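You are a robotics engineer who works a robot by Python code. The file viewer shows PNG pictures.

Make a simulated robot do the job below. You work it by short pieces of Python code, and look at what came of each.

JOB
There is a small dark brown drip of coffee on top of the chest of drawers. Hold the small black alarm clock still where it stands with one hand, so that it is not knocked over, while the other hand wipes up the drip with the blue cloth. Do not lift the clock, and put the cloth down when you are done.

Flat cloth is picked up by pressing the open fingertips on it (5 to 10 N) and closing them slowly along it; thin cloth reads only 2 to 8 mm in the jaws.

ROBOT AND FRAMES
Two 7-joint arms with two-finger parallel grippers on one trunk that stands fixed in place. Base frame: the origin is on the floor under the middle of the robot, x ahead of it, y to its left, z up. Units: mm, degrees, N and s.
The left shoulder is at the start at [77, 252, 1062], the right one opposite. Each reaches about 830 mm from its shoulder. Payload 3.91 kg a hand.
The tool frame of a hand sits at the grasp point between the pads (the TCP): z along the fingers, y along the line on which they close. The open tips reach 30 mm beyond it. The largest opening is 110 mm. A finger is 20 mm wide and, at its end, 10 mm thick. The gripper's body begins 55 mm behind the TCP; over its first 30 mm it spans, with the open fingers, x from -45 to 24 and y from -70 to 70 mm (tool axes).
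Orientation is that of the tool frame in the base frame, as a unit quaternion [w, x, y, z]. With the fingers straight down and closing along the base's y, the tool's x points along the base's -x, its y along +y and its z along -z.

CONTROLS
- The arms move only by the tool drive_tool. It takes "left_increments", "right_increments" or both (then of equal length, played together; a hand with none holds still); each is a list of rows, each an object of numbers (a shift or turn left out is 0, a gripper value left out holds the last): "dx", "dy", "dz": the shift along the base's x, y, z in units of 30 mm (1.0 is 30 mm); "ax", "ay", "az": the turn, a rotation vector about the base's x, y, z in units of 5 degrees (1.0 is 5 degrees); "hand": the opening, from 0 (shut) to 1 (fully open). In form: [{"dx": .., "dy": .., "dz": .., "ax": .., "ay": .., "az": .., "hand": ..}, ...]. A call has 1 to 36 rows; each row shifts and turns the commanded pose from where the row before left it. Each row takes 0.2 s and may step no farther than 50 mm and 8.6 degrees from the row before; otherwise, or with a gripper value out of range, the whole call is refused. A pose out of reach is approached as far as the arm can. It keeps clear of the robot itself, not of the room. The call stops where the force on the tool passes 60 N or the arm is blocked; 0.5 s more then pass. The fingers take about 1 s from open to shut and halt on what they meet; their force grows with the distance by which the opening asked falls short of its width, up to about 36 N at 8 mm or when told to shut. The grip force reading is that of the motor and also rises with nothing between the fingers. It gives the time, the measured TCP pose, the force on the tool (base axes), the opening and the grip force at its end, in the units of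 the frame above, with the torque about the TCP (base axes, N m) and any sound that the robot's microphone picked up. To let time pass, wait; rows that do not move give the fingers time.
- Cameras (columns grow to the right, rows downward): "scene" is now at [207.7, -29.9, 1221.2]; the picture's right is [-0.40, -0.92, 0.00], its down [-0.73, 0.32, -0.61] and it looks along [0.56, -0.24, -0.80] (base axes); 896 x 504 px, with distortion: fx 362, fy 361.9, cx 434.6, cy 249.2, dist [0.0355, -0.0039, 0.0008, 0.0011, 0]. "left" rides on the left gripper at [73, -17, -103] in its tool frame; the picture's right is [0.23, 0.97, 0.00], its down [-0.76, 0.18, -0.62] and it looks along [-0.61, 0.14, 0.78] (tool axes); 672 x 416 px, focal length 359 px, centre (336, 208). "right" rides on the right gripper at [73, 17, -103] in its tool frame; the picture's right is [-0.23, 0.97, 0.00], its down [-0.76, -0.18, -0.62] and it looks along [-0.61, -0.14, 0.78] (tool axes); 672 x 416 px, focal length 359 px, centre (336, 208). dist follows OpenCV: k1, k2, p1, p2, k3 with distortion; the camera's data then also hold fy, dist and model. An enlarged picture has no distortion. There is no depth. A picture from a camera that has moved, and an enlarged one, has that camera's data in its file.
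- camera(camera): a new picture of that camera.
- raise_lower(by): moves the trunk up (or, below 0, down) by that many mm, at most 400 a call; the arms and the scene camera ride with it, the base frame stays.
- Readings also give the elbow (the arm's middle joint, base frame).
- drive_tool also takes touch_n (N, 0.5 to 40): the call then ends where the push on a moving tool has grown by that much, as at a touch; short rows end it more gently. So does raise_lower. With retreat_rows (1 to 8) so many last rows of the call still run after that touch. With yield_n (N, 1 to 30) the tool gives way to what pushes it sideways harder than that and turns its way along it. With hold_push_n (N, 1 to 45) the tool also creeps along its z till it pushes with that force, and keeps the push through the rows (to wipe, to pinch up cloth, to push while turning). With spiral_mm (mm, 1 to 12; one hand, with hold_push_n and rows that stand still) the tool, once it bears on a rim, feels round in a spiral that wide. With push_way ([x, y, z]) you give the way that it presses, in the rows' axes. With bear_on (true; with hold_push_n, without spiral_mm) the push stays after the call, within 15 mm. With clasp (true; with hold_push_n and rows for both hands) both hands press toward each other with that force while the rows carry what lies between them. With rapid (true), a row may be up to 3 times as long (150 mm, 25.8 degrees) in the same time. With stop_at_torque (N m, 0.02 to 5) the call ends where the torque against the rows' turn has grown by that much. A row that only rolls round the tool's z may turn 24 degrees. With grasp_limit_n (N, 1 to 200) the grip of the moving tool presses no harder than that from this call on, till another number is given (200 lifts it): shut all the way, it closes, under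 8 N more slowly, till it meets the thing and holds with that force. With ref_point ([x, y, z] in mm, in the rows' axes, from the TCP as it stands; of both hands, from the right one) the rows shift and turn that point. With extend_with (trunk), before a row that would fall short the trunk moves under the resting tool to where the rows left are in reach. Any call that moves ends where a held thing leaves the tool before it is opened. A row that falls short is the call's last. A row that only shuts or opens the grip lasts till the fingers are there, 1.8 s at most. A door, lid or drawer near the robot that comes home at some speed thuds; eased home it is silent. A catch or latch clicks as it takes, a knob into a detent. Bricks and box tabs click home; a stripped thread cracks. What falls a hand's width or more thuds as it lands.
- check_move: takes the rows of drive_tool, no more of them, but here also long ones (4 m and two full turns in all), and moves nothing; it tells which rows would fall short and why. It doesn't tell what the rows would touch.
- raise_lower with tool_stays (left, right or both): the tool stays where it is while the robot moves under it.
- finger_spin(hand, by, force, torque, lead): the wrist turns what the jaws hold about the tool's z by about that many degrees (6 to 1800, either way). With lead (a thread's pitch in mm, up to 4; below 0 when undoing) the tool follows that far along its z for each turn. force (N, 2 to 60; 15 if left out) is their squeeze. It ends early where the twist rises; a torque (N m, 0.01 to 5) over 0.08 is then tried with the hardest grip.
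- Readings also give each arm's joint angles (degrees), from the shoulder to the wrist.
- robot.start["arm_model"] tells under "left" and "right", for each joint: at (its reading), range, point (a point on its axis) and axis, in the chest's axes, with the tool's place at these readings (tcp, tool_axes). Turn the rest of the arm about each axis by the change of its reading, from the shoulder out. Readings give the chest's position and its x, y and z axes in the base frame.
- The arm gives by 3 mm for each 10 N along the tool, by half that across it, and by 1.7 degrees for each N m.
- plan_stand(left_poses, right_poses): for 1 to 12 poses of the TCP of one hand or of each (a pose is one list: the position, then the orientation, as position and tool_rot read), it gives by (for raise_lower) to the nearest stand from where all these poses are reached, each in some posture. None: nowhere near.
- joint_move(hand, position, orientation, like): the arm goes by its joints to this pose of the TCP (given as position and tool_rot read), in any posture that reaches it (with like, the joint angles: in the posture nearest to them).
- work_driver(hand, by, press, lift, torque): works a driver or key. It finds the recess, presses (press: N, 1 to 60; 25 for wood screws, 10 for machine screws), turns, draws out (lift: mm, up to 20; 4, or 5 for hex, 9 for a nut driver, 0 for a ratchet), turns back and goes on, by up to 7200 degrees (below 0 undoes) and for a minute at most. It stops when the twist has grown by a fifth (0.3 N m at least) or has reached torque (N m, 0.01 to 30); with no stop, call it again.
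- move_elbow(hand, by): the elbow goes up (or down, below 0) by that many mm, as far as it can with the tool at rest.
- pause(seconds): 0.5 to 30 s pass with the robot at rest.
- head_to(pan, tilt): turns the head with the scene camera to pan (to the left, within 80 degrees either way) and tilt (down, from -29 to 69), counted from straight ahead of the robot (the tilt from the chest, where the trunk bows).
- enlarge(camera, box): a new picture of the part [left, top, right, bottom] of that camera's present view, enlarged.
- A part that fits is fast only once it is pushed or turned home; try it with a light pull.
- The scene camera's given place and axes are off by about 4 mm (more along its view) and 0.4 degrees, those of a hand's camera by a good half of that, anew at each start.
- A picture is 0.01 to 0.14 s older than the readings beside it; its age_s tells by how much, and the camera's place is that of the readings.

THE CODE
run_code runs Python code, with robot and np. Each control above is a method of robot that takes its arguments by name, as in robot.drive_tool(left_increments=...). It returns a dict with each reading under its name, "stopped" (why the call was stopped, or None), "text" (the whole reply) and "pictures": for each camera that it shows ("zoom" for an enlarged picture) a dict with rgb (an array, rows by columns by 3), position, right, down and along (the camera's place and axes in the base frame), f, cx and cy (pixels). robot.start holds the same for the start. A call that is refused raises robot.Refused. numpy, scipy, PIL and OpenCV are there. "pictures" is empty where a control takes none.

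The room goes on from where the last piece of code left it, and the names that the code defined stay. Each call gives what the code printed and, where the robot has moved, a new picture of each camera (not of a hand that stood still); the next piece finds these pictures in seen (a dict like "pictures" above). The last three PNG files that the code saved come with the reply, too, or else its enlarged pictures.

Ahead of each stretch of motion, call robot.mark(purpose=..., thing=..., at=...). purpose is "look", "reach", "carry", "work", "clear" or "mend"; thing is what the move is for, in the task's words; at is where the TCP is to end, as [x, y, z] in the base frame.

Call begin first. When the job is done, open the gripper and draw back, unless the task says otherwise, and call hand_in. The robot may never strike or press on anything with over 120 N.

Request:
begin()

```text
The code runs in /workdir/runs/start0.
time_s: 0.0
left_position: [542.4, 378.4, 1011.1]
left_tool_rot: [0.0, 0.0, 1.0, 0.0]
left_wrist_force: [-0.8, -1.3, 0.4]
left_moment: [-0.02, 0.0, -0.01]
left_finger_gap: 109.9
left_grasp_force: 0.0
left_joint angles: [127.3, 55.7, -73.1, 88.2, -87.6, 111.1, -146.6]
left_elbow: [285.9, 512.3, 1091.6]
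right_position: [396.1, -457.1, 1043.5]
right_tool_rot: [0.0, 0.0, 1.0, 0.0]
right_wrist_force: [-0.1, 0.4, 1.2]
right_moment: [-0.03, -0.01, -0.03]
right_finger_gap: 109.7
right_grasp_force: 0.1
right_joint angles: [28.7, 108.9, 20.5, 110.1, 113.6, -98.3, 25.9]
right_elbow: [111.5, -562.4, 1179.1]
trunk travel left (down, up): [-325.0, 189.0]
chest position: [59.8, 0.4, 1073.1]
chest axes: [[0.8457, 0.0, -0.5337], [0.0, 1.0, 0.0], [0.5337, 0.0, 0.8457]]
head pan, tilt: [-23.4, 52.8]
at 0 s; pictures: scene, right, left
```

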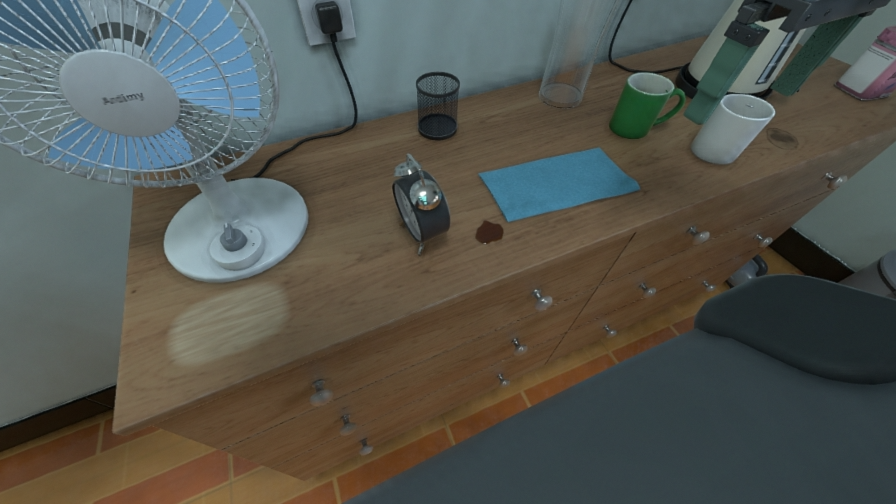

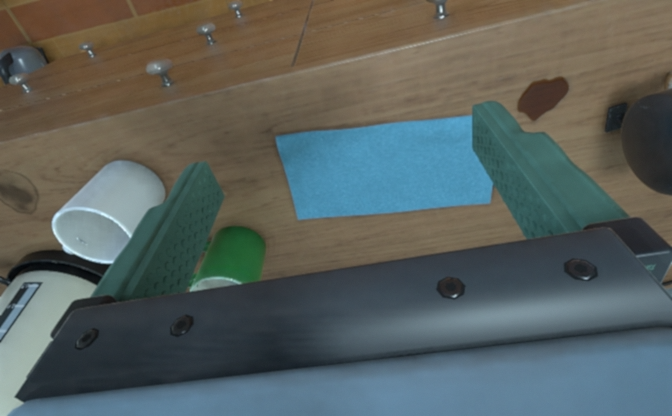

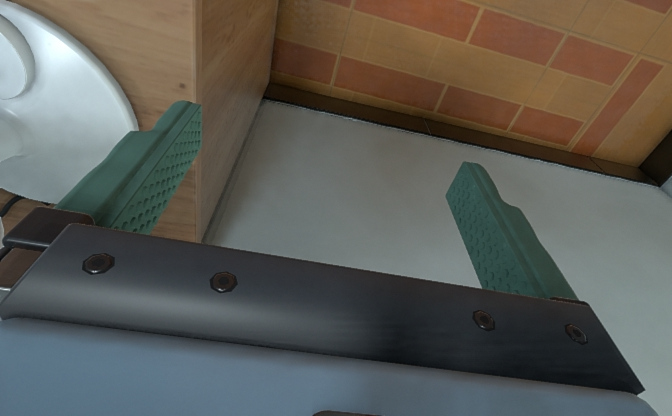

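```python
from PIL import Image
st=robot.start
for k,v in st['pictures'].items():
    print(k,{a:b for a,b in v.items() if a!='rgb'})
print(st['arm_model'])
print(st.keys())
z1=robot.enlarge(camera='scene',box=[370,140,530,270])
Image.fromarray(z1['pictures']['zoom']['rgb']).save('z1.png')
z2=robot.enlarge(camera='scene',box=[460,120,660,260])
Image.fromarray(z2['pictures']['zoom']['rgb']).save('z2.png')
z3=robot.enlarge(camera='right',box=[472,40,672,220])
Image.fromarray(z3['pictures']['zoom']['rgb']).save('z3.png')
for z in (z1,z2,z3): print({a:b for a,b in z['pictures']['zoom'].items() if a!='rgb'}, z['pictures']['zoom']['rgb'].shape)
```

```text
scene {'position': array([ 207.7,  -29.9, 1221.2]), 'right': array([-0.3975, -0.9176,  0.    ]), 'down': array([-0.7305,  0.3165, -0.6051]), 'along': array([ 0.5552, -0.2405, -0.7961]), 'f': 362.0, 'cx': 434.6, 'cy': 249.2, 'fy': 361.9, 'dist': array([ 0.0355, -0.0039,  0.0008,  0.0011,  0.    ]), 'model': 'radial', 'age_s': 0.088}
right {'position': array([ 326. , -439.1, 1146.2]), 'right': array([2.286e-01, 9.735e-01, 6.000e-04]), 'down': array([ 0.7602, -0.1789,  0.6246]), 'along': array([ 0.6082, -0.1423, -0.7809]), 'f': 358.9, 'cx': 336.0, 'cy': 208.0, 'age_s': 0.078}
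left {'position': array([ 468. ,  362. , 1115.3]), 'right': array([-2.284e-01,  9.735e-01, -4.000e-04]), 'down': array([0.7611, 0.1788, 0.6234]), 'along': array([ 0.607 ,  0.142 , -0.7819]), 'f': 358.9, 'cx': 336.0, 'cy': 208.0, 'age_s': 0.081}
{'left': {'at': [127.31, 55.74, -73.1, 88.19, -87.59, 111.14, -146.64], 'range': [[-66.0, 170.0], [-23.0, 147.0], [-147.0, 147.0], [2.0, 144.0], [-164.0, 164.0], [-115.0, 115.0], [-172.0, 172.0]], 'point': [[20.0, 182.0, 0.0], [20.0, 252.0, 0.0], [64.7, 334.5, 34.1], [182.6, 510.9, 134.9], [241.5, 485.8, 215.3], [338.9, 378.8, 365.9], [368.3, 378.8, 319.4]], 'axis': [[0.0, -1.0, 0.0], [-0.6061, 0.0, 0.7954], [-0.4477, -0.8265, -0.3412], [0.7711, -0.1637, -0.6154], [-0.4667, 0.5123, -0.721], [0.4652, 0.8355, 0.2925], [-0.5332, 0.0008, 0.846]], 'slides': [False, False, False, False, False, False, False], 'tcp': [440.3, 378.7, 205.2], 'tool_axes': [[-0.846, -0.0005, -0.5332], [0.0, 1.0, -0.0009], [0.5332, -0.0008, -0.846]]}, 'right': {'at': [28.67, 108.89, 20.47, 110.12, 113.61, -98.26, 25.91], 'range': [[-66.0, 170.0], [-23.0, 147.0], [-147.0, 147.0], [2.0, 144.0], [-164.0, 164.0], [-115.0, 115.0], [-172.0, 172.0]], 'point': [[20.0, -182.0, 0.0], [20.0, -252.0, 0.0], [4.5, -346.5, 28.4], [-11.8, -563.5, 116.7], [57.1, -546.5, 191.1], [198.4, -456.3, 315.8], [227.8, -456.3, 269.3]], 'axis': [[0.0, -1.0, 0.0], [-0.8774, 0.0, -0.4798], [-0.1554, -0.9461, 0.2841], [-0.7322, 0.3033, 0.6099], [0.6761, 0.4318, 0.597], [0.3686, -0.8998, 0.2333], [0.5342, -0.0003, -0.8454]], 'slides': [False, False, False, False, False, False, False], 'tcp': [299.9, -456.4, 155.1], 'tool_axes': [[-0.8454, 0.0007, -0.5342], [0.0008, 1.0, 0.0001], [0.5342, -0.0003, -0.8454]]}}
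dict_keys(['stopped', 'text', 'time_s', 'left_position', 'left_tool_rot', 'left_wrist_force', 'left_moment', 'left_finger_gap', 'left_grasp_force', 'left_joint angles', 'left_elbow', 'right_position', 'right_tool_rot', 'right_wrist_force', 'right_moment', 'right_finger_gap', 'right_grasp_force', 'right_joint angles', 'right_elbow', 'trunk travel left (down, up)', 'chest position', 'chest axes', 'head pan, tilt', 'pictures', 'arm_model'])
{'position': array([ 207.7,  -29.9, 1221.2]), 'right': array([-0.3975, -0.9176,  0.    ]), 'down': array([-0.7305,  0.3165, -0.6051]), 'along': array([ 0.5552, -0.2405, -0.7961]), 'f': 1409.9, 'cx': 388.6, 'cy': 424.4, 'age_s': 0.088} (506, 896, 3)
{'position': array([ 207.7,  -29.9, 1221.2]), 'right': array([-0.3975, -0.9176,  0.    ]), 'down': array([-0.7305,  0.3165, -0.6051]), 'along': array([ 0.5552, -0.2405, -0.7961]), 'f': 1311.2, 'cx': -0.1, 'cy': 466.3, 'age_s': 0.088} (506, 896, 3)
{'position': array([ 326. , -439.1, 1146.2]), 'right': array([2.286e-01, 9.735e-01, 6.000e-04]), 'down': array([ 0.7602, -0.1789,  0.6246]), 'along': array([ 0.6082, -0.1423, -0.7809]), 'f': 829.5, 'cx': -104.5, 'cy': 388.3, 'age_s': 0.078} (416, 672, 3)
at 0 s; pictures: z1.png, z2.png, z3.png
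```

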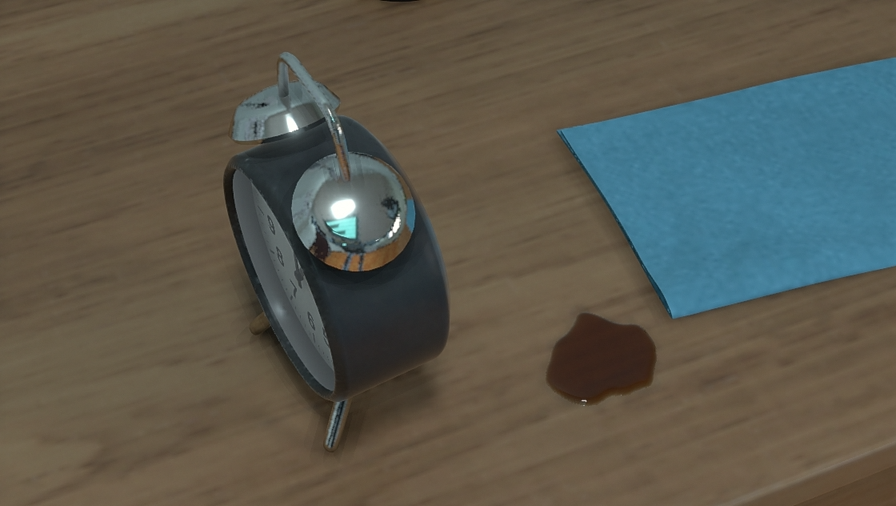

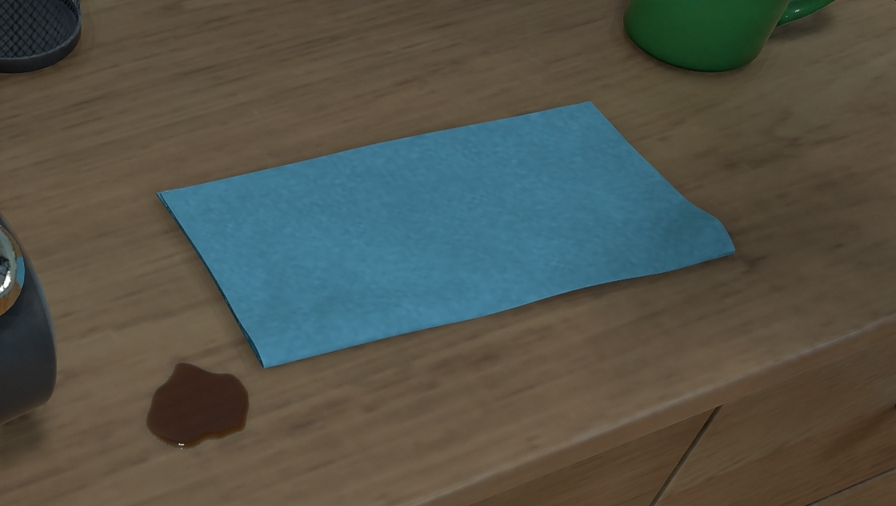

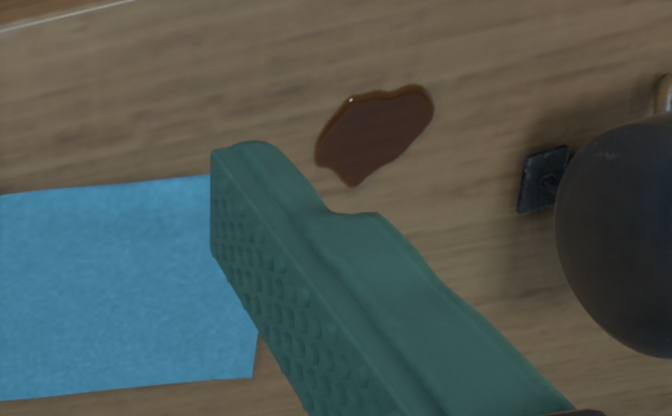

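```python
import cv2
def ray(c,u,v):
    if 'dist' in c and c.get('dist') is not None:
        K=np.array([[c['f'],0,c['cx']],[0,c.get('fy',c['f']),c['cy']],[0,0,1]])
        p=cv2.undistortPoints(np.array([[[u,v]]],float),K,np.array(c['dist']))[0,0]
    else: p=((u-c['cx'])/c['f'],(v-c['cy'])/c['f'])
    d=np.array(c['right'])*p[0]+np.array(c['down'])*p[1]+np.array(c['along'])
    return np.array(c['position'],float),d/np.linalg.norm(d)
def onz(c,u,v,z):
    o,d=ray(c,u,v); return o+d*(z-o[2])/d[2]
def tri(*obs):
    A=np.zeros((3,3));b=np.zeros(3);rs=[]
    for c,u,v in obs:
        o,d=ray(c,u,v);M=np.eye(3)-np.outer(d,d);A+=M;b+=M@o;rs.append((o,M))
    p=np.linalg.solve(A,b)
    return p.round(1),[round(float(np.linalg.norm(M@(p-o))),1) for o,M in rs]
def proj(c,P):
    q=np.array(P,float)-c['position']; x=q@c['right']/(q@c['along']); y=q@c['down']/(q@c['along'])
    if c.get('dist') is not None:
        k1,k2,p1,p2,k3=c['dist'];r2=x*x+y*y;s=1+k1*r2+k2*r2*r2
        x,y=x*s+2*p1*x*y+p2*(r2+2*x*x),y*s+p1*(r2+2*y*y)+2*p2*x*y
    return np.array([x*c['f']+c['cx'],y*c['f']+c['cy']])
S0=st['pictures']['scene'];R0=st['pictures']['right'];L0=st['pictures']['left']
Z1=z1['pictures']['zoom'];Z2=z2['pictures']['zoom'];Z3=z3['pictures']['zoom']
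print('far-left',tri((Z2,158,193),(Z3,252,378)))
print('far-right',tri((Z2,591,101),(R0,297,219)))
print('near-right',tri((Z2,735,252),(R0,276,136)))
print('drip tip',tri((Z1,584,313),(Z3,354,186)))
print('drip c',tri((Z1,602,359),(Z3,372,131)))
zs=robot.enlarge(camera='scene',box=[375,140,465,265]);Z4=zs['pictures']['zoom']
Image.fromarray(Z4['rgb']).save('z1.png')
zs=robot.enlarge(camera='right',box=[580,60,672,210]);Z5=zs['pictures']['zoom']
Image.fromarray(Z5['rgb']).save('z2.png')
Image.fromarray(S0['rgb']).resize((1792,1008),Image.LANCZOS).save('z3.png')
```

```text
far-left (array([ 650.9, -308.8,  774.7]), [2.6, 2.6])
far-right (array([ 625.4, -564.4,  769.6]), [0.4, 0.4])
near-right (array([ 499. , -550.4,  771.3]), [0.2, 0.2])
drip tip (array([ 542.9, -264.6,  774.4]), [1.7, 1.7])
drip c (array([ 516.9, -259.3,  774.4]), [1.2, 1.2])
at 0 s; pictures: z1.png, z2.png, z3.png
```

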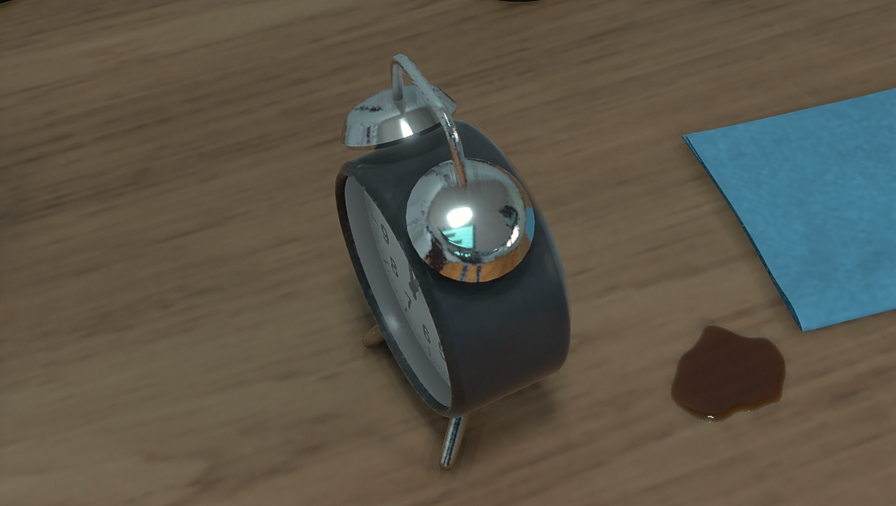

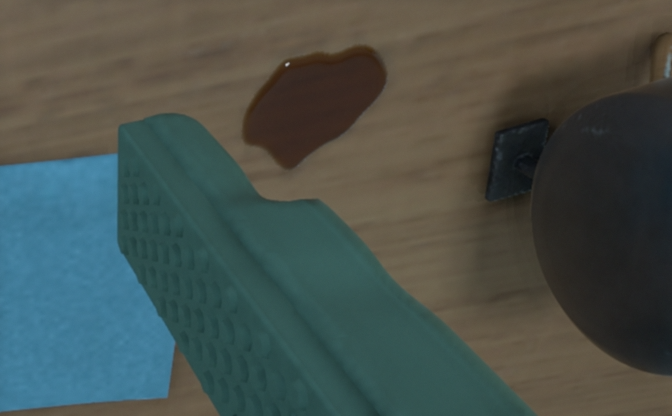

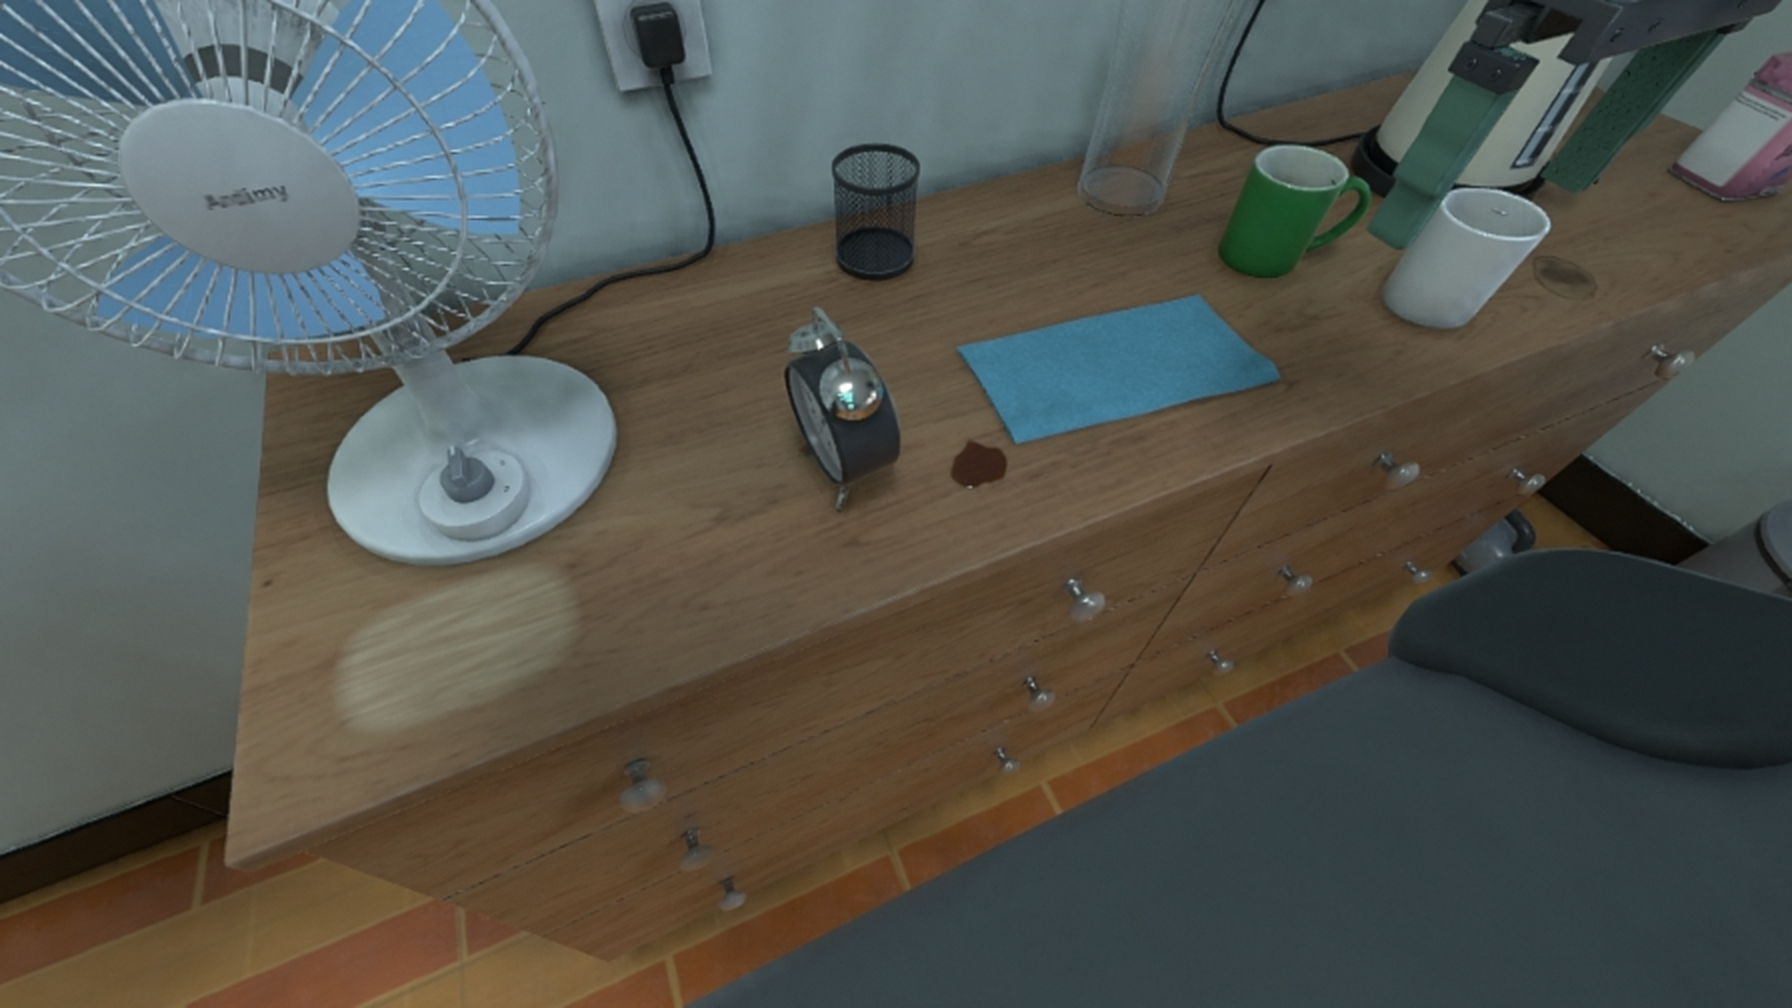

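```python
H=772
def P(n,c,u,v,z=H): print(n,onz(c,u,v,z).round(0))
P('foot near',Z4,446,466);P('foot far',Z4,367,344)
P('rear foot',Z5,516,160)
for p in [(487,200),(492,130),(547,119)]: P('rear plate',Z5,*p)
for p in [(158,193),(591,101),(735,252),(264,367)]: P('cloth',Z2,*p)
for p in [(584,313),(547,370),(585,405),(650,380),(655,350),(635,325)]: P('drip',Z1,*p)
for p in [(236,866),(1270,455),(1780,262),(1400,80),(700,248),(270,370)]: P('edge',S0,p[0]/2,p[1]/2)
for p in [(330,480),(470,562),(617,430),(520,358),(470,455)]: P('fan base',S0,p[0]/2,p[1]/2)
P('pen',S0,438,127);P('vase',S0,561,96);P('green',S0,630,125);P('white',S0,714,148);P('kettle',S0,725,85)
for z in (840,860,880,900,920):
    print(z,'near bell',onz(Z4,470,220,z).round(0),'far bell',onz(Z4,398,112,z).round(0),'bellpost near',onz(Z4,461,186,z).round(0),'far',onz(Z4,398,98,z).round(0))
P('fan base L',L0,135,130); P('edge L',L0,196,100); P('edge L',L0,196,240)
for z in (1000,1030,1060,1090):
    print(z,'hub',onz(S0,120,93,z).round(0),'rim right',onz(S0,278,90,z).round(0))
```

```text
foot near [ 519. -140.  772.]
foot far [ 589. -133.  772.]
rear foot [ 563. -175.  772.]
rear plate [ 580. -182.  772.]
rear plate [ 548. -187.  772.]
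rear plate [ 548. -168.  772.]
cloth [ 650. -310.  772.]
cloth [ 623. -561.  772.]
cloth [ 499. -550.  772.]
cloth [ 525. -299.  772.]
drip [ 543. -266.  772.]
drip [ 521. -237.  772.]
drip [ 498. -242.  772.]
drip [ 499. -273.  772.]
drip [ 513. -283.  772.]
drip [ 528. -282.  772.]
edge [427. 256. 772.]
edge [ 433. -480.  772.]
edge [  435. -1096.   772.]
edge [  882. -1089.   772.]
edge [ 895. -134.  772.]
edge [862. 262. 772.]
fan base [706. 214. 772.]
fan base [583. 123. 772.]
fan base [671.  -1. 772.]
fan base [794.  61. 772.]
fan base [690. 113. 772.]
pen [ 812. -299.  772.]
vase [ 807. -601.  772.]
green [ 657. -665.  772.]
white [ 532. -756.  772.]
kettle [ 691. -962.  772.]
840 near bell [ 573. -173.  840.] far bell [ 640. -170.  840.] bellpost near [ 591. -177.  840.] far [ 648. -173.  840.]
860 near bell [ 554. -166.  860.] far bell [ 617. -163.  860.] bellpost near [ 571. -169.  860.] far [ 625. -166.  860.]
880 near bell [ 535. -158.  880.] far bell [ 595. -156.  880.] bellpost near [ 551. -162.  880.] far [ 602. -158.  880.]
900 near bell [ 516. -151.  900.] far bell [ 572. -148.  900.] bellpost near [ 531. -154.  900.] far [ 579. -151.  900.]
920 near bell [ 496. -143.  920.] far bell [ 549. -141.  920.] bellpost near [ 511. -146.  920.] far [ 556. -143.  920.]
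fan base L [681. 197. 772.]
edge L [633. 259. 772.]
edge L [829. 257. 772.]
1000 hub [ 698.  135. 1000.] rim right [ 641.  -24. 1000.]
1030 hub [ 632.  113. 1030.] rim right [ 582.  -25. 1030.]
1060 hub [ 565.   90. 1060.] rim right [ 523.  -25. 1060.]
1090 hub [ 499.   68. 1090.] rim right [ 465.  -26. 1090.]
at 0 s; pictures: none, as the robot has not moved
```

```python
zs=robot.enlarge(camera='scene',box=[0,0,330,290]);Z6=zs['pictures']['zoom']
Image.fromarray(Z6['rgb']).resize((1792,1012),Image.LANCZOS).save('z1.png')
im=Z4['rgb'][30:490,300:620]
im=(255*(im/255.)**0.6).astype(np.uint8)
Image.fromarray(im).resize((960,1380),Image.LANCZOS).save('z2.png')
zs=robot.enlarge(camera='left',box=[0,0,260,260]);Z7=zs['pictures']['zoom']
Image.fromarray(Z7['rgb']).save('z3.png')
print({a:b for a,b in Z6.items() if a!='rgb'})
```

```text
{'position': array([ 207.7,  -29.9, 1221.2]), 'right': array([-0.3975, -0.9176,  0.    ]), 'down': array([-0.7305,  0.3165, -0.6051]), 'along': array([ 0.5552, -0.2405, -0.7961]), 'f': 639.6, 'cx': 792.8, 'cy': 433.6, 'age_s': 0.088}
at 0 s; pictures: z1.png, z2.png, z3.png
```

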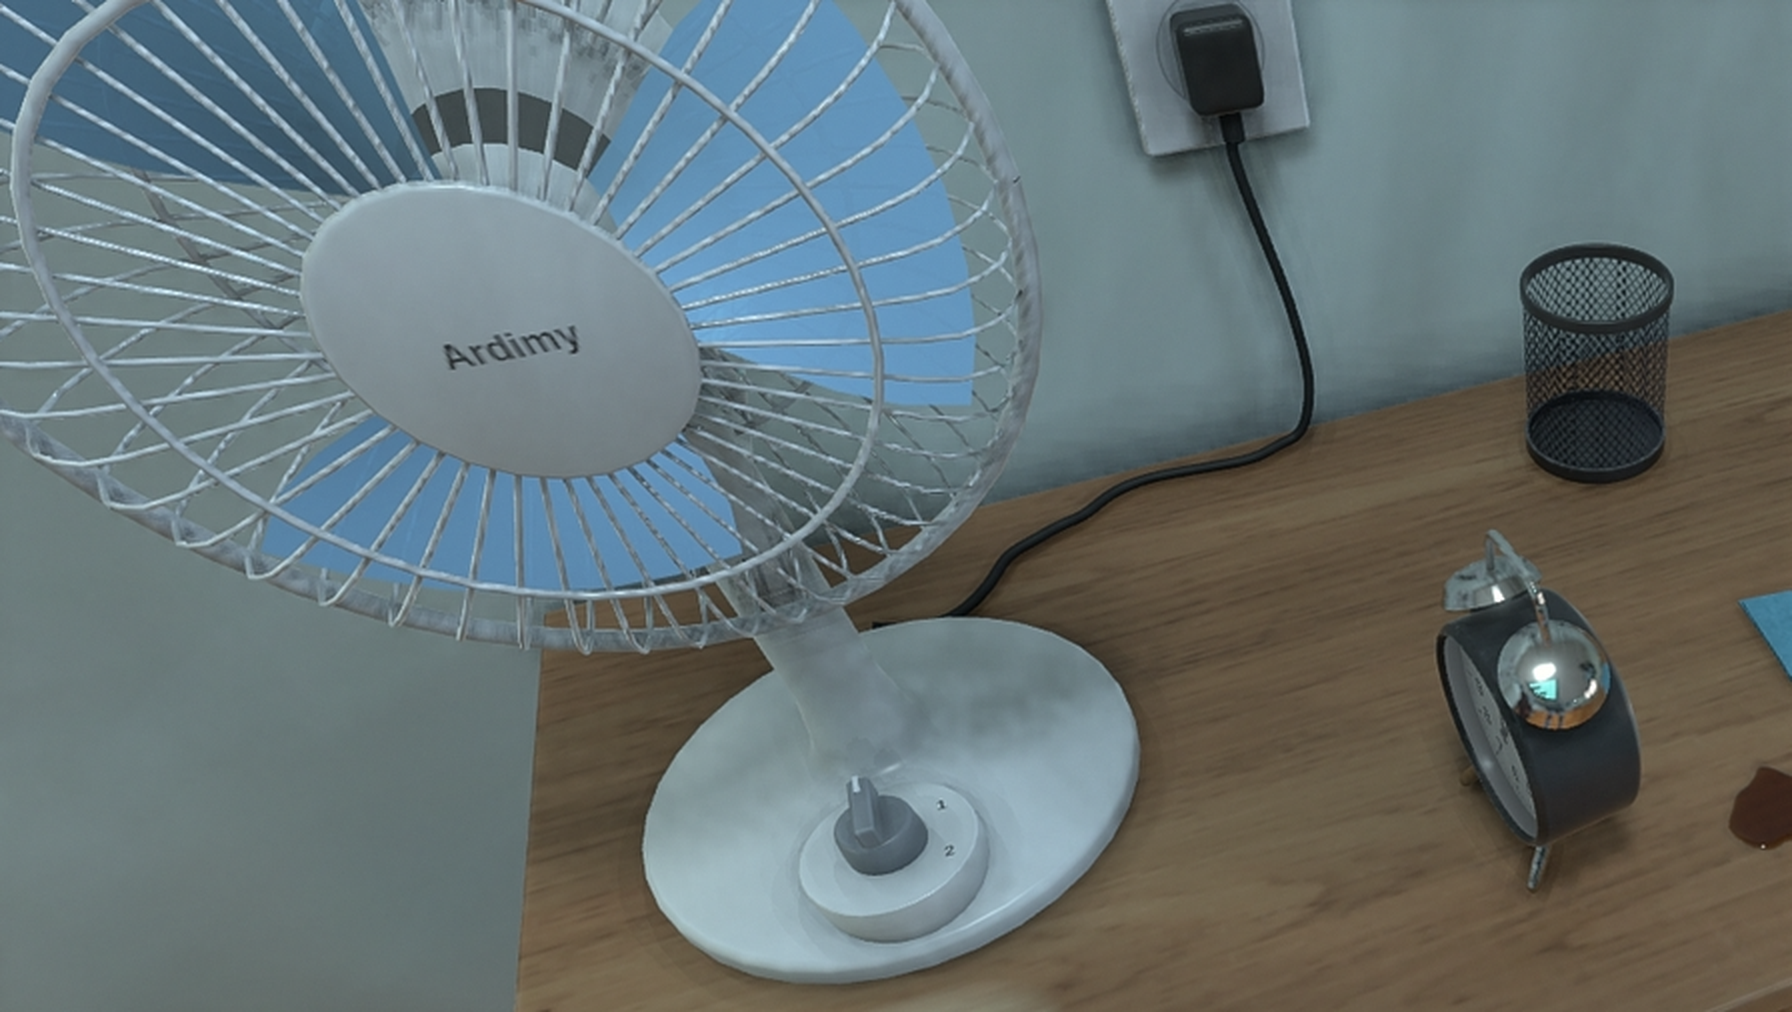

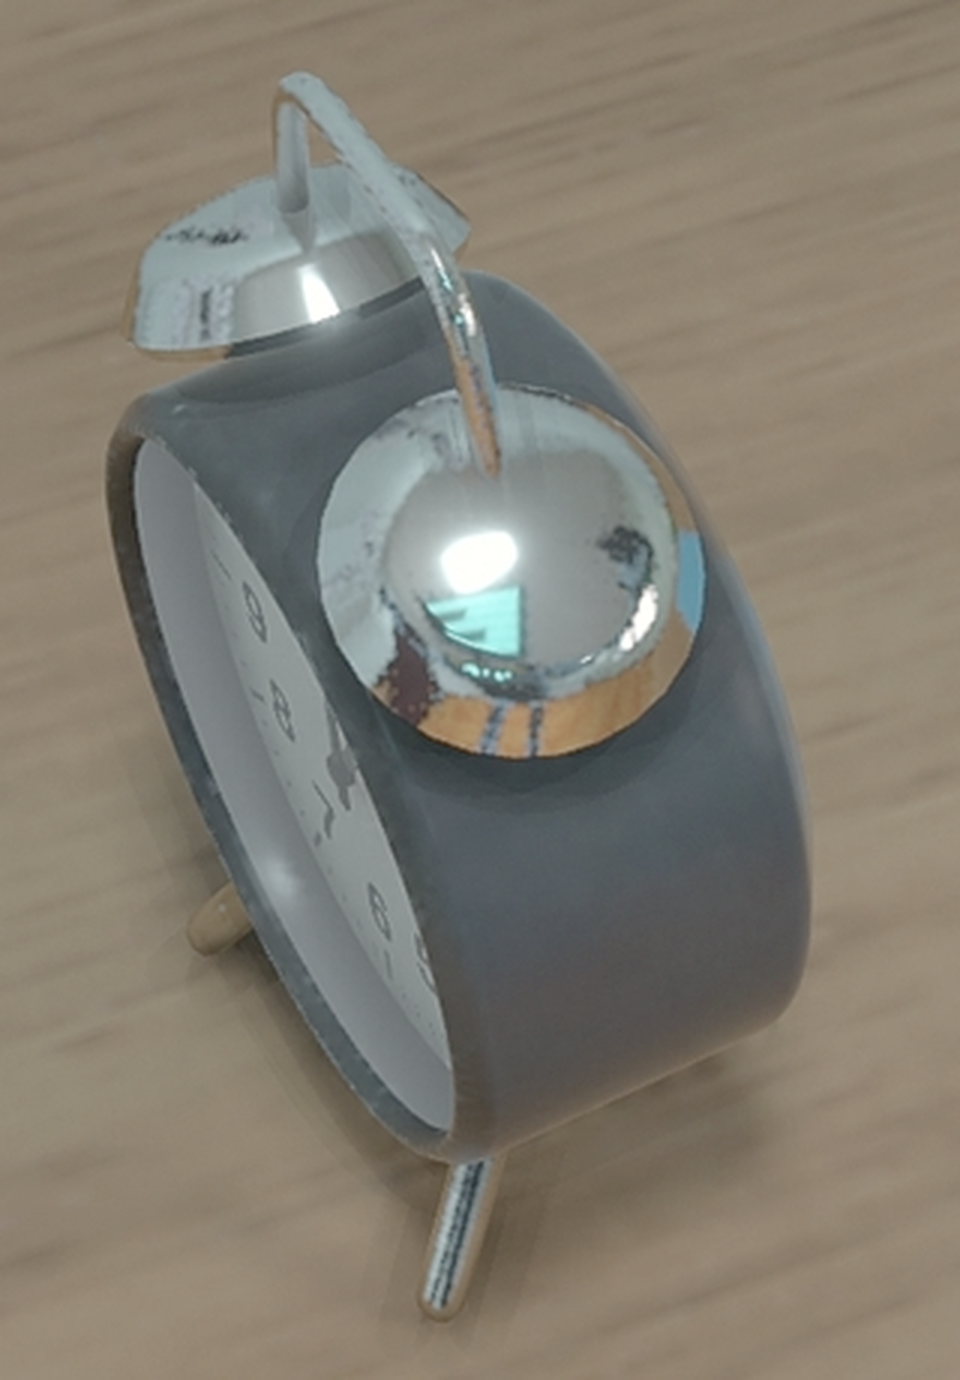

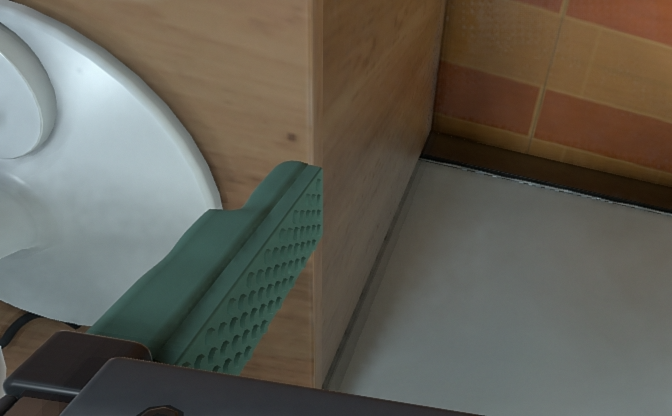

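```python
from scipy.optimize import least_squares
# fan
rim=np.array([(905,0),(970,95),(1015,200),(1030,300),(1015,420),(970,510),(900,565),(800,610),(700,632),(600,638),(500,632),(400,612),(300,585),(200,545),(100,487),(10,425)])/2
ring=np.array([(540,0),(680,75),(800,185),(860,290),(880,400),(850,480),(790,545),(700,582),(600,595),(500,590),(400,567),(300,528),(200,465),(110,385),(50,295),(18,190),(35,95),(100,10)])/2
hub=np.array([(430,180),(540,200),(640,260),(690,330),(700,390),(670,445),(570,478),(470,465),(380,415),(320,345),(300,270),(340,205)])/2
def circ_res(c,pts,C,n,R):
    out=[]
    for u,v in pts:
        o,d=ray(c,u,v);t=((C-o)@n)/(d@n);out.append(np.linalg.norm(o+t*d-C)-R)
    return out
def ff(p):
    C=p[:3];n=np.array([-np.cos(p[3])*np.cos(p[4]),-np.sin(p[3])*np.cos(p[4]),np.sin(p[4])])
    r=circ_res(Z6,rim,C,n,p[5])+circ_res(Z6,ring,C+n*p[6],n,p[7])+circ_res(Z6,hub,C+n*p[8],n,p[9])
    side=np.array([-np.sin(p[3]),np.cos(p[3]),0])
    return r+[ (np.array([688,110,0])-C)@side, (C[0]-X0)*5]
for X0 in (600,630,660,690):
    s=least_squares(ff,[X0,110,1030,0,0,150,40,100,50,40]);print(X0,s.x.round(2),round(s.cost,1))
# fan base
bp=np.array([(642,850),(680,745),(770,670),(950,617),(1060,635),(1125,700)])/2
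print([onz(Z6,*p,785).round(0) for p in bp]); print('knob',onz(Z6,447,424,805),'pole',onz(Z6,430,360,800))
# clock
def cz(p): return (np.array(p,float)/3+[300,30])
fr=[cz(p) for p in [(140,437),(135,500),(155,610),(195,730),(255,880),(320,1000),(385,1085),(445,1130),(453,1080),(440,990),(395,850),(330,700),(250,560),(190,475)]]
frout=[cz(p) for p in [(107,480),(125,600),(175,760),(240,910),(300,1030),(380,1120)]]
re=[cz(p) for p in [(520,290),(600,370),(720,560),(770,680),(805,800),(812,900),(800,990)]]
reR=[(560,127),(537,170),(532,215),(540,265),(562,310),(600,345),(650,370)]
fn=onz(Z4,446,464,H+2);fa=onz(Z4,368,342,H+2)
def fc(p):
    C=p[:3];n=np.array([-np.sin(p[3])*np.cos(p[7]),np.cos(p[3])*np.cos(p[7]),np.sin(p[7])]);a=np.array([np.cos(p[3]),np.sin(p[3]),0])
    def pixres(c,pts,C,R):
        th=np.linspace(0,2*np.pi,1500);b=np.cross(n,a)
        Q=C+R*(np.outer(np.cos(th),a)+np.outer(np.sin(th),b))-c['position']
        uv=np.c_[Q@c['right'],Q@c['down']]/(Q@c['along'])[:,None]*c['f']+[c['cx'],c['cy']]
        return [np.min(np.linalg.norm(uv-q,axis=1)) for q in pts]
    r=pixres(Z4,fr,C+n*p[5],p[6])+pixres(Z4,frout,C+n*(p[5]-1),p[4]-1)+pixres(Z4,re,C-n*(p[5]-2),p[4]-1)
    r+=[0.3*x for x in pixres(Z5,reR,C-n*(p[5]-2),p[4]-1)]
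    r+=[((fn+fa)/2-C)@a*2,(fn-fa)@n*0.5, p[7]*30]
    return r
s=least_squares(fc,[555,-150,830,0.1,45,22,41,0],diff_step=None,x_scale=[1,1,1,.02,1,1,1,.02]);print(s.x.round(2),np.degrees(s.x[3]),s.cost,np.round(s.fun,1))
```

```text
600 [5.99970e+02 7.81800e+01 1.06921e+03 2.70000e-01 3.60000e-01 1.09850e+02
 4.34540e+02 5.60000e-01 4.34180e+02 7.60000e-01] 109.6
630 [ 6.30120e+02  9.92100e+01  1.04431e+03  1.00000e-02 -2.00000e-02
  1.27000e+02  3.41600e+01  8.18300e+01  3.76800e+01  3.90300e+01] 68.4
660 [ 6.60030e+02  1.07760e+02  1.03216e+03  0.00000e+00 -1.00000e-02
  1.36020e+02  3.76900e+01  8.73900e+01  4.15400e+01  4.16600e+01] 12.9
690 [6.89930e+02 1.15510e+02 1.02108e+03 1.00000e-02 1.00000e-02 1.44360e+02
 4.43800e+01 9.17500e+01 4.93900e+01 4.36300e+01] 29.6
[array([683., 209., 785.]), array([743., 194., 785.]), array([779., 154., 785.]), array([784.,  69., 785.]), array([749.,  20., 785.]), array([691.,  -0., 785.])]
knob [620.75613007 102.75762226 805.        ] pole [709.06395694 111.31917541 800.        ]
[ 5.5419e+02 -1.5801e+02  8.3823e+02  9.0000e-02  5.2150e+01  2.2620e+01
  4.3190e+01 -6.0000e-02] 4.995018094141993 143.3171754890941 [ 3.7  3.6  4.1  4.6  3.2  2.8  3.3  3.8  0.4  0.3  1.2  1.8  2.6  1.
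  0.4  2.1  3.6  4.1  5.7  0.7  4.   1.3  2.5  3.2  3.1  0.3  3.3  4.8
  2.7  1.2  0.5  1.4  0.7  1.1  2.5  0.  -1.7]
at 0 s; pictures: none, as the robot has not moved
```

```python
from PIL import ImageDraw
from scipy.spatial import ConvexHull
def pj(c,Q):
    Q=np.atleast_2d(Q)-c['position']
    return np.c_[Q@c['right'],Q@c['down']]/(Q@c['along'])[:,None]*c['f']+[c['cx'],c['cy']]
def clockpts(p,N=200):
    C=p[:3];yaw,R,hw,fil,tl=p[3],p[4],p[5],p[7],p[8]
    n=np.array([-np.sin(yaw)*np.cos(tl),np.cos(yaw)*np.cos(tl),np.sin(tl)]);a=np.array([np.cos(yaw),np.sin(yaw),0]);b=np.cross(n,a)
    th=np.linspace(0,2*np.pi,N,endpoint=False);cir=np.outer(np.cos(th),a)+np.outer(np.sin(th),b)
    Q=[]
    for sg in (1,-1):
        for ph in np.linspace(0,np.pi/2,4):
            Q.append(C+sg*n*(hw-fil+fil*np.sin(ph))+cir*(R-fil+fil*np.cos(ph)))
    return np.vstack(Q),C+n*hw+cir*p[6],n,a
def hullres(c,Q,pts):
    h=ConvexHull(pj(c,Q));return [np.max(h.equations[:,:2]@np.array(q)+h.equations[:,2]) for q in pts]
sil=[cz(p) for p in [(107,480),(125,600),(175,760),(240,910),(300,1030),(380,1120),(450,1162),(600,1103),(700,1058),(775,1020),(520,290),(600,370),(720,560),(770,680),(805,800),(812,900),(800,990),(125,415),(190,375)]]
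def fc(p):
    Q,I,n,a=clockpts(p)
    r=hullres(Z4,Q,sil)+hullres(Z4,I,fr)+[0.3*x for x in hullres(Z5,Q,reR+[(600,100),(650,86)])]
    r+=[((fn+fa)/2-p[:3])@a*1,(fn-fa)@n*0.5,p[8]*20,(p[7]-3)*0.5]
    return r
s=least_squares(fc,[555,-155,830,0.1,48,22,43,3,0],x_scale=[1,1,1,.02,1,1,1,1,.02]);print(s.x.round(2),np.degrees(s.x[[3,8]]),s.cost,np.round(s.fun,1))
CK=s.x
Q,I,n,a=clockpts(CK)
im=Image.fromarray((255*(Z4['rgb']/255.)**0.6).astype(np.uint8)).resize((1792,1012),Image.LANCZOS);d=ImageDraw.Draw(im)
for q in pj(Z4,Q[::3])*2: d.point(tuple(q),fill='red')
for q in pj(Z4,I)*2: d.point(tuple(q),fill='yellow')
im.crop((500,50,1400,1012)).save('z1.png')
im=Image.fromarray((255*(Z5['rgb']/255.)**0.6).astype(np.uint8));d=ImageDraw.Draw(im)
for q in pj(Z5,Q[::3]): d.point(tuple(q),fill='red')
im.save('z2.png')
```

```text
[ 5.5352e+02 -1.5747e+02  8.3861e+02  7.0000e-02  4.5130e+01  2.1510e+01
  4.4140e+01 -3.3300e+00 -8.0000e-02] [ 3.79609934 -4.46560527] 67.47669858079134 [-2.1 -0.9  0.6  1.   2.4 -1.8 -0.6  1.6  1.7  0.5 -0.7 -2.5  0.5  1.2
  1.5 -0.7  1.1 -1.6  1.7  1.4 -1.5 -0.4 -0.2  1.1  0.7 -1.4  0.5 -0.6
  0.3  0.3 -0.1 -1.7 -1.7 -3.1 -2.2 -1.5 -0.1  1.4  2.   3.3 -3.9 -4.2
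  1.4 -0.7 -1.6 -3.2]
at 0 s; pictures: z1.png, z2.png
```

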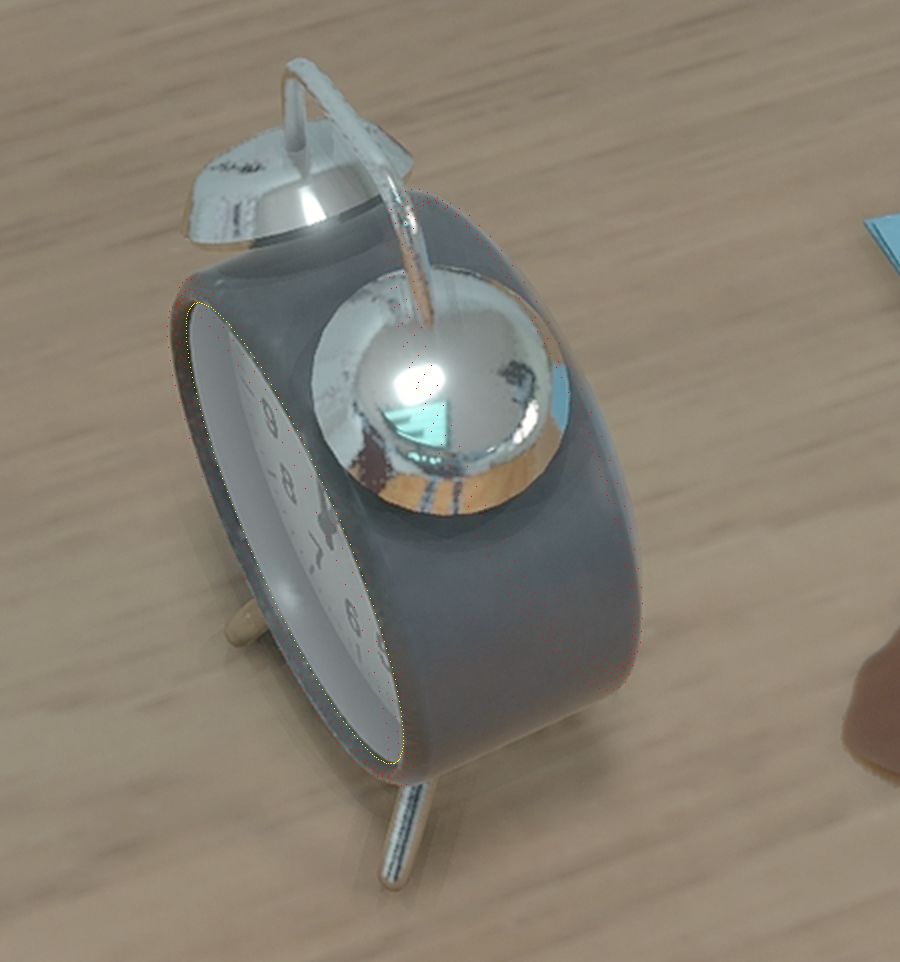

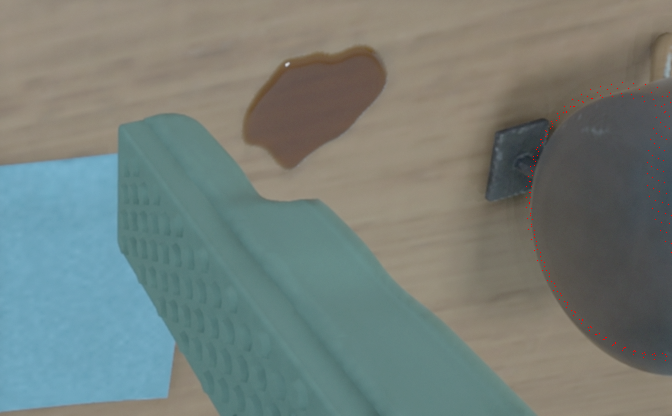

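```python
from scipy.spatial.transform import Rotation as Rt, Slerp
from scipy.interpolate import CubicSpline
last=dict(st)
def q2R(q): return Rt.from_quat([q[1],q[2],q[3],q[0]])
def R2q(R): x,y,z,w=R.as_quat(); return [w,x,y,z]
def pose(h): return np.array(last[h+'_position'],float),q2R(last[h+'_tool_rot'])
DOWN=q2R([0,0,1,0])
def ori(yaw,tilt):  # yaw about z after tilting about the closing axis (tilt>0: fingers point to the camera's side)
    return Rt.from_euler('z',yaw,degrees=True)*Rt.from_euler('y',tilt,degrees=True)*DOWN
def torows(Ps,Rs,hands=None):
    rows=[]
    for i in range(1,len(Ps)):
        d=(Ps[i]-Ps[i-1])/30;w=np.degrees((Rs[i]*Rs[i-1].inv()).as_rotvec())/5
        r=dict(dx=d[0],dy=d[1],dz=d[2],ax=w[0],ay=w[1],az=w[2]);r={k:float(v) for k,v in r.items()}
        if hands is not None: r['hand']=float(np.clip(hands[i],0,1))
        rows.append(r)
    return rows
def ease(n):
    t=np.linspace(0,1,n+1);return 0.5*t+0.5*(3*t*t-2*t**3)
def path(h,way,R1,n,hand=None,start=None,rotend=1.0):
    p0,R0_=start if start else pose(h)
    W=np.array([p0]+[np.array(w,float) for w in way]);L=np.r_[0,np.cumsum(np.linalg.norm(np.diff(W,axis=0),axis=1))];L/=L[-1]
    s=ease(n);Ps=CubicSpline(L,W,bc_type='natural')(s)
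    Rs=Slerp([0,1],Rt.concatenate([R0_,R1 if R1 is not None else R0_]))(np.clip(s/rotend,0,1))
    hs=None if hand is None else last[h+'_finger_gap']/110+(hand-last[h+'_finger_gap']/110)*s
    return torows(Ps,[Rs[i] for i in range(n+1)],hs)
def show(r):
    global last
    last={**last,**r}
    for k in r:
        if k in('stopped','time_s') or any(k.endswith(e) for e in('position','tool_rot','force','moment','gap','elbow','angles')) or 'sound' in k: print(k,r[k])
RL=ori(95,60);print(RL.as_matrix().round(2))
zL=RL.as_matrix()[:,2]
G=np.array([553.0,-151,838]);PRE=G-zL*85;print(PRE)
rowsL=path('left',[[490,150,965],PRE],RL,20)
print(robot.check_move(left_increments=rowsL)['text'])
print(robot.check_move(left_increments=rowsL+path('left',[G],RL,4,start=(PRE,RL)))['text'])
RR=ori(85,0)
rowsR=path('right',[[570,-365,860]],RR,14)
print(robot.check_move(right_increments=rowsR+path('right',[[570,-365,802]],RR,3,start=(np.array([570,-365,860.]),RR))+path('right',[[520,-245,802]],ori(85,-10),5,start=(np.array([570,-365,802.]),RR)))['text'])
```

```text
[[ 0.04 -1.    0.08]
 [-0.5  -0.09 -0.86]
 [ 0.87 -0.   -0.5 ]]
[546.58427758 -77.66795717 880.5       ]
every row is in reach
every row is in reach
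every row is in reach
at 0 s; pictures: scene
```

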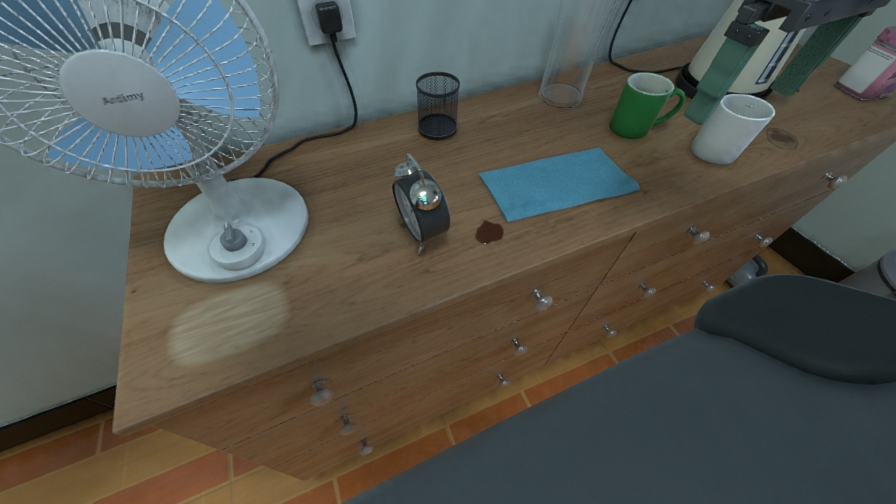

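```python
def play(h,rows):
    p,R=pose(h);out=[]
    for r in rows:
        p=p+30*np.array([r['dx'],r['dy'],r['dz']]);R=Rt.from_rotvec(np.radians(5*np.array([r['ax'],r['ay'],r['az']])))*R;out.append((p,R))
    return out
box=np.array([[x,y,z] for x in(-50,30) for y in(-75,75) for z in(-55,-120)]+[[0,66,30],[0,-66,30],[95,-17,-103],[45,45,-230],[-45,45,-230],[45,-45,-230],[-45,-45,-230]])
mx=max((p+R.apply(box))[:,0].max() for p,R in play('left',rowsL) if p[1]>-20);print('max x near fan',mx)
assert mx<610
robot.mark(purpose='reach',thing='alarm clock',at=PRE.round().tolist())
r=robot.drive_tool(left_increments=rowsL);show(r)
```

```text
max x near fan 610.3150730848724
Traceback (most recent call last):
  File "code8", line 9, in <module>
    assert mx<610
           ^^^^^^
AssertionError
at 0 s; pictures: none, as the robot has not moved
```

```python
th=np.linspace(0,2*np.pi,72)
cage=np.vstack([np.c_[np.full(72,x),109+r_*np.cos(th),1030+r_*np.sin(th)] for x,r_ in[(618,5),(618,40),(620,65),(622,90),(632,115),(645,132),(660,140)]])
gap=min(np.linalg.norm((p+R.apply(box))[:,None]-cage[None],axis=2).min() for p,R in play('left',rowsL));print('gap',gap)
assert gap>35
robot.mark(purpose='reach',thing='alarm clock',at=PRE.round().tolist())
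r=robot.drive_tool(left_increments=rowsL);show(r)
```

```text
gap 11.15438441697705
Traceback (most recent call last):
  File "code9", line 5, in <module>
    assert gap>35
           ^^^^^^
AssertionError
at 0 s; pictures: none, as the robot has not moved
```

```python
def gaps(rows):
    o=[]
    for p,R in play('left',rows):
        D=np.linalg.norm((p+R.apply(box))[:,None]-cage[None],axis=2).min(1);o.append((round(D.min()),int(D.argmin()),p.round().tolist()))
    return o
for g in gaps(rowsL): print(g)
rowsL=path('left',[[465,170,955],[478,10,905],PRE],RL,20)
print()
for g in gaps(rowsL): print(g)
print(robot.check_move(left_increments=rowsL)['text'])
```

```text
(77, 0, [538.0, 365.0, 1009.0])
(69, 0, [532.0, 348.0, 1006.0])
(61, 0, [526.0, 329.0, 1003.0])
(52, 0, [519.0, 307.0, 999.0])
(45, 0, [512.0, 283.0, 995.0])
(41, 0, [505.0, 257.0, 990.0])
(35, 0, [499.0, 230.0, 985.0])
(34, 1, [494.0, 202.0, 978.0])
(24, 1, [491.0, 174.0, 971.0])
(24, 1, [490.0, 145.0, 964.0])
(18, 1, [492.0, 117.0, 955.0])
(17, 1, [495.0, 89.0, 946.0])
(13, 1, [501.0, 62.0, 936.0])
(13, 1, [507.0, 36.0, 927.0])
(11, 1, [515.0, 12.0, 917.0])
(16, 1, [522.0, -11.0, 908.0])
(14, 1, [529.0, -31.0, 900.0])
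(16, 5, [536.0, -49.0, 892.0])
(15, 5, [542.0, -65.0, 886.0])
(19, 5, [547.0, -78.0, 880.0])

(78, 0, [536.0, 366.0, 1008.0])
(72, 0, [529.0, 350.0, 1004.0])
(67, 0, [520.0, 331.0, 999.0])
(60, 0, [511.0, 310.0, 994.0])
(57, 0, [501.0, 286.0, 988.0])
(55, 0, [491.0, 261.0, 981.0])
(53, 0, [481.0, 234.0, 974.0])
(50, 1, [473.0, 205.0, 965.0])
(48, 1, [466.0, 175.0, 957.0])
(50, 1, [461.0, 144.0, 947.0])
(52, 1, [459.0, 113.0, 937.0])
(51, 1, [459.0, 82.0, 927.0])
(50, 1, [464.0, 53.0, 918.0])
(48, 1, [471.0, 26.0, 910.0])
(44, 1, [482.0, 2.0, 902.0])
(38, 1, [496.0, -20.0, 896.0])
(35, 1, [510.0, -38.0, 891.0])
(27, 5, [524.0, -54.0, 887.0])
(21, 5, [536.0, -67.0, 883.0])
(19, 5, [547.0, -78.0, 880.0])
every row is in reach
at 0 s; pictures: scene
```

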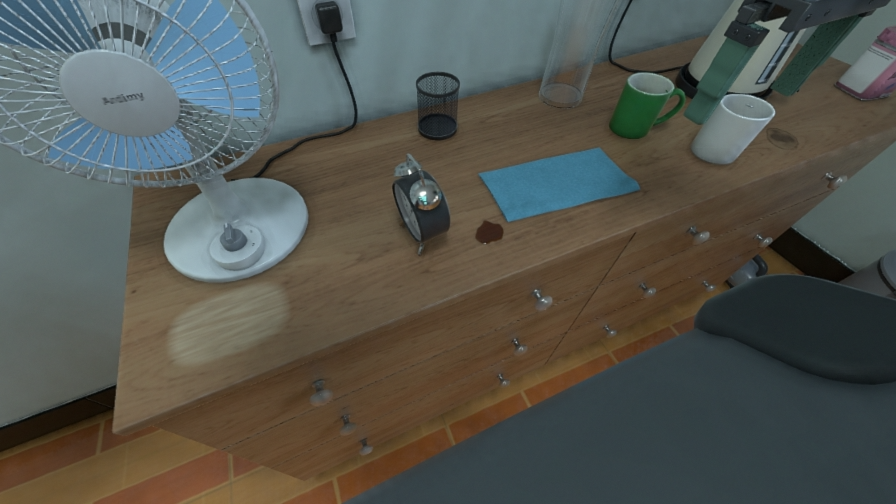

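```python
RL=ori(95,65);zL=RL.as_matrix()[:,2]
PRE=G-zL*78
rowsL=path('left',[[465,170,950],[478,10,897],PRE],RL,20)
gp=[g[0] for g in gaps(rowsL)];print(gp,PRE)
t=robot.check_move(left_increments=rowsL)['text'];print(t)
assert min(gp)>22 and 'every row' in t
robot.mark(purpose='reach',thing='alarm clock',at=PRE.round().tolist())
r=robot.drive_tool(left_increments=rowsL);show(r)
```

```text
[78, 72, 67, 60, 56, 54, 53, 49, 47, 49, 49, 51, 49, 48, 43, 42, 39, 28, 26, 19] [546.83878559 -80.57699704 870.96422442]
every row is in reach
Traceback (most recent call last):
  File "code11", line 7, in <module>
    assert min(gp)>22 and 'every row' in t
           ^^^^^^^^^^^^^^^^^^^^^^^^^^^^^^^
AssertionError
at 0 s; pictures: scene
```

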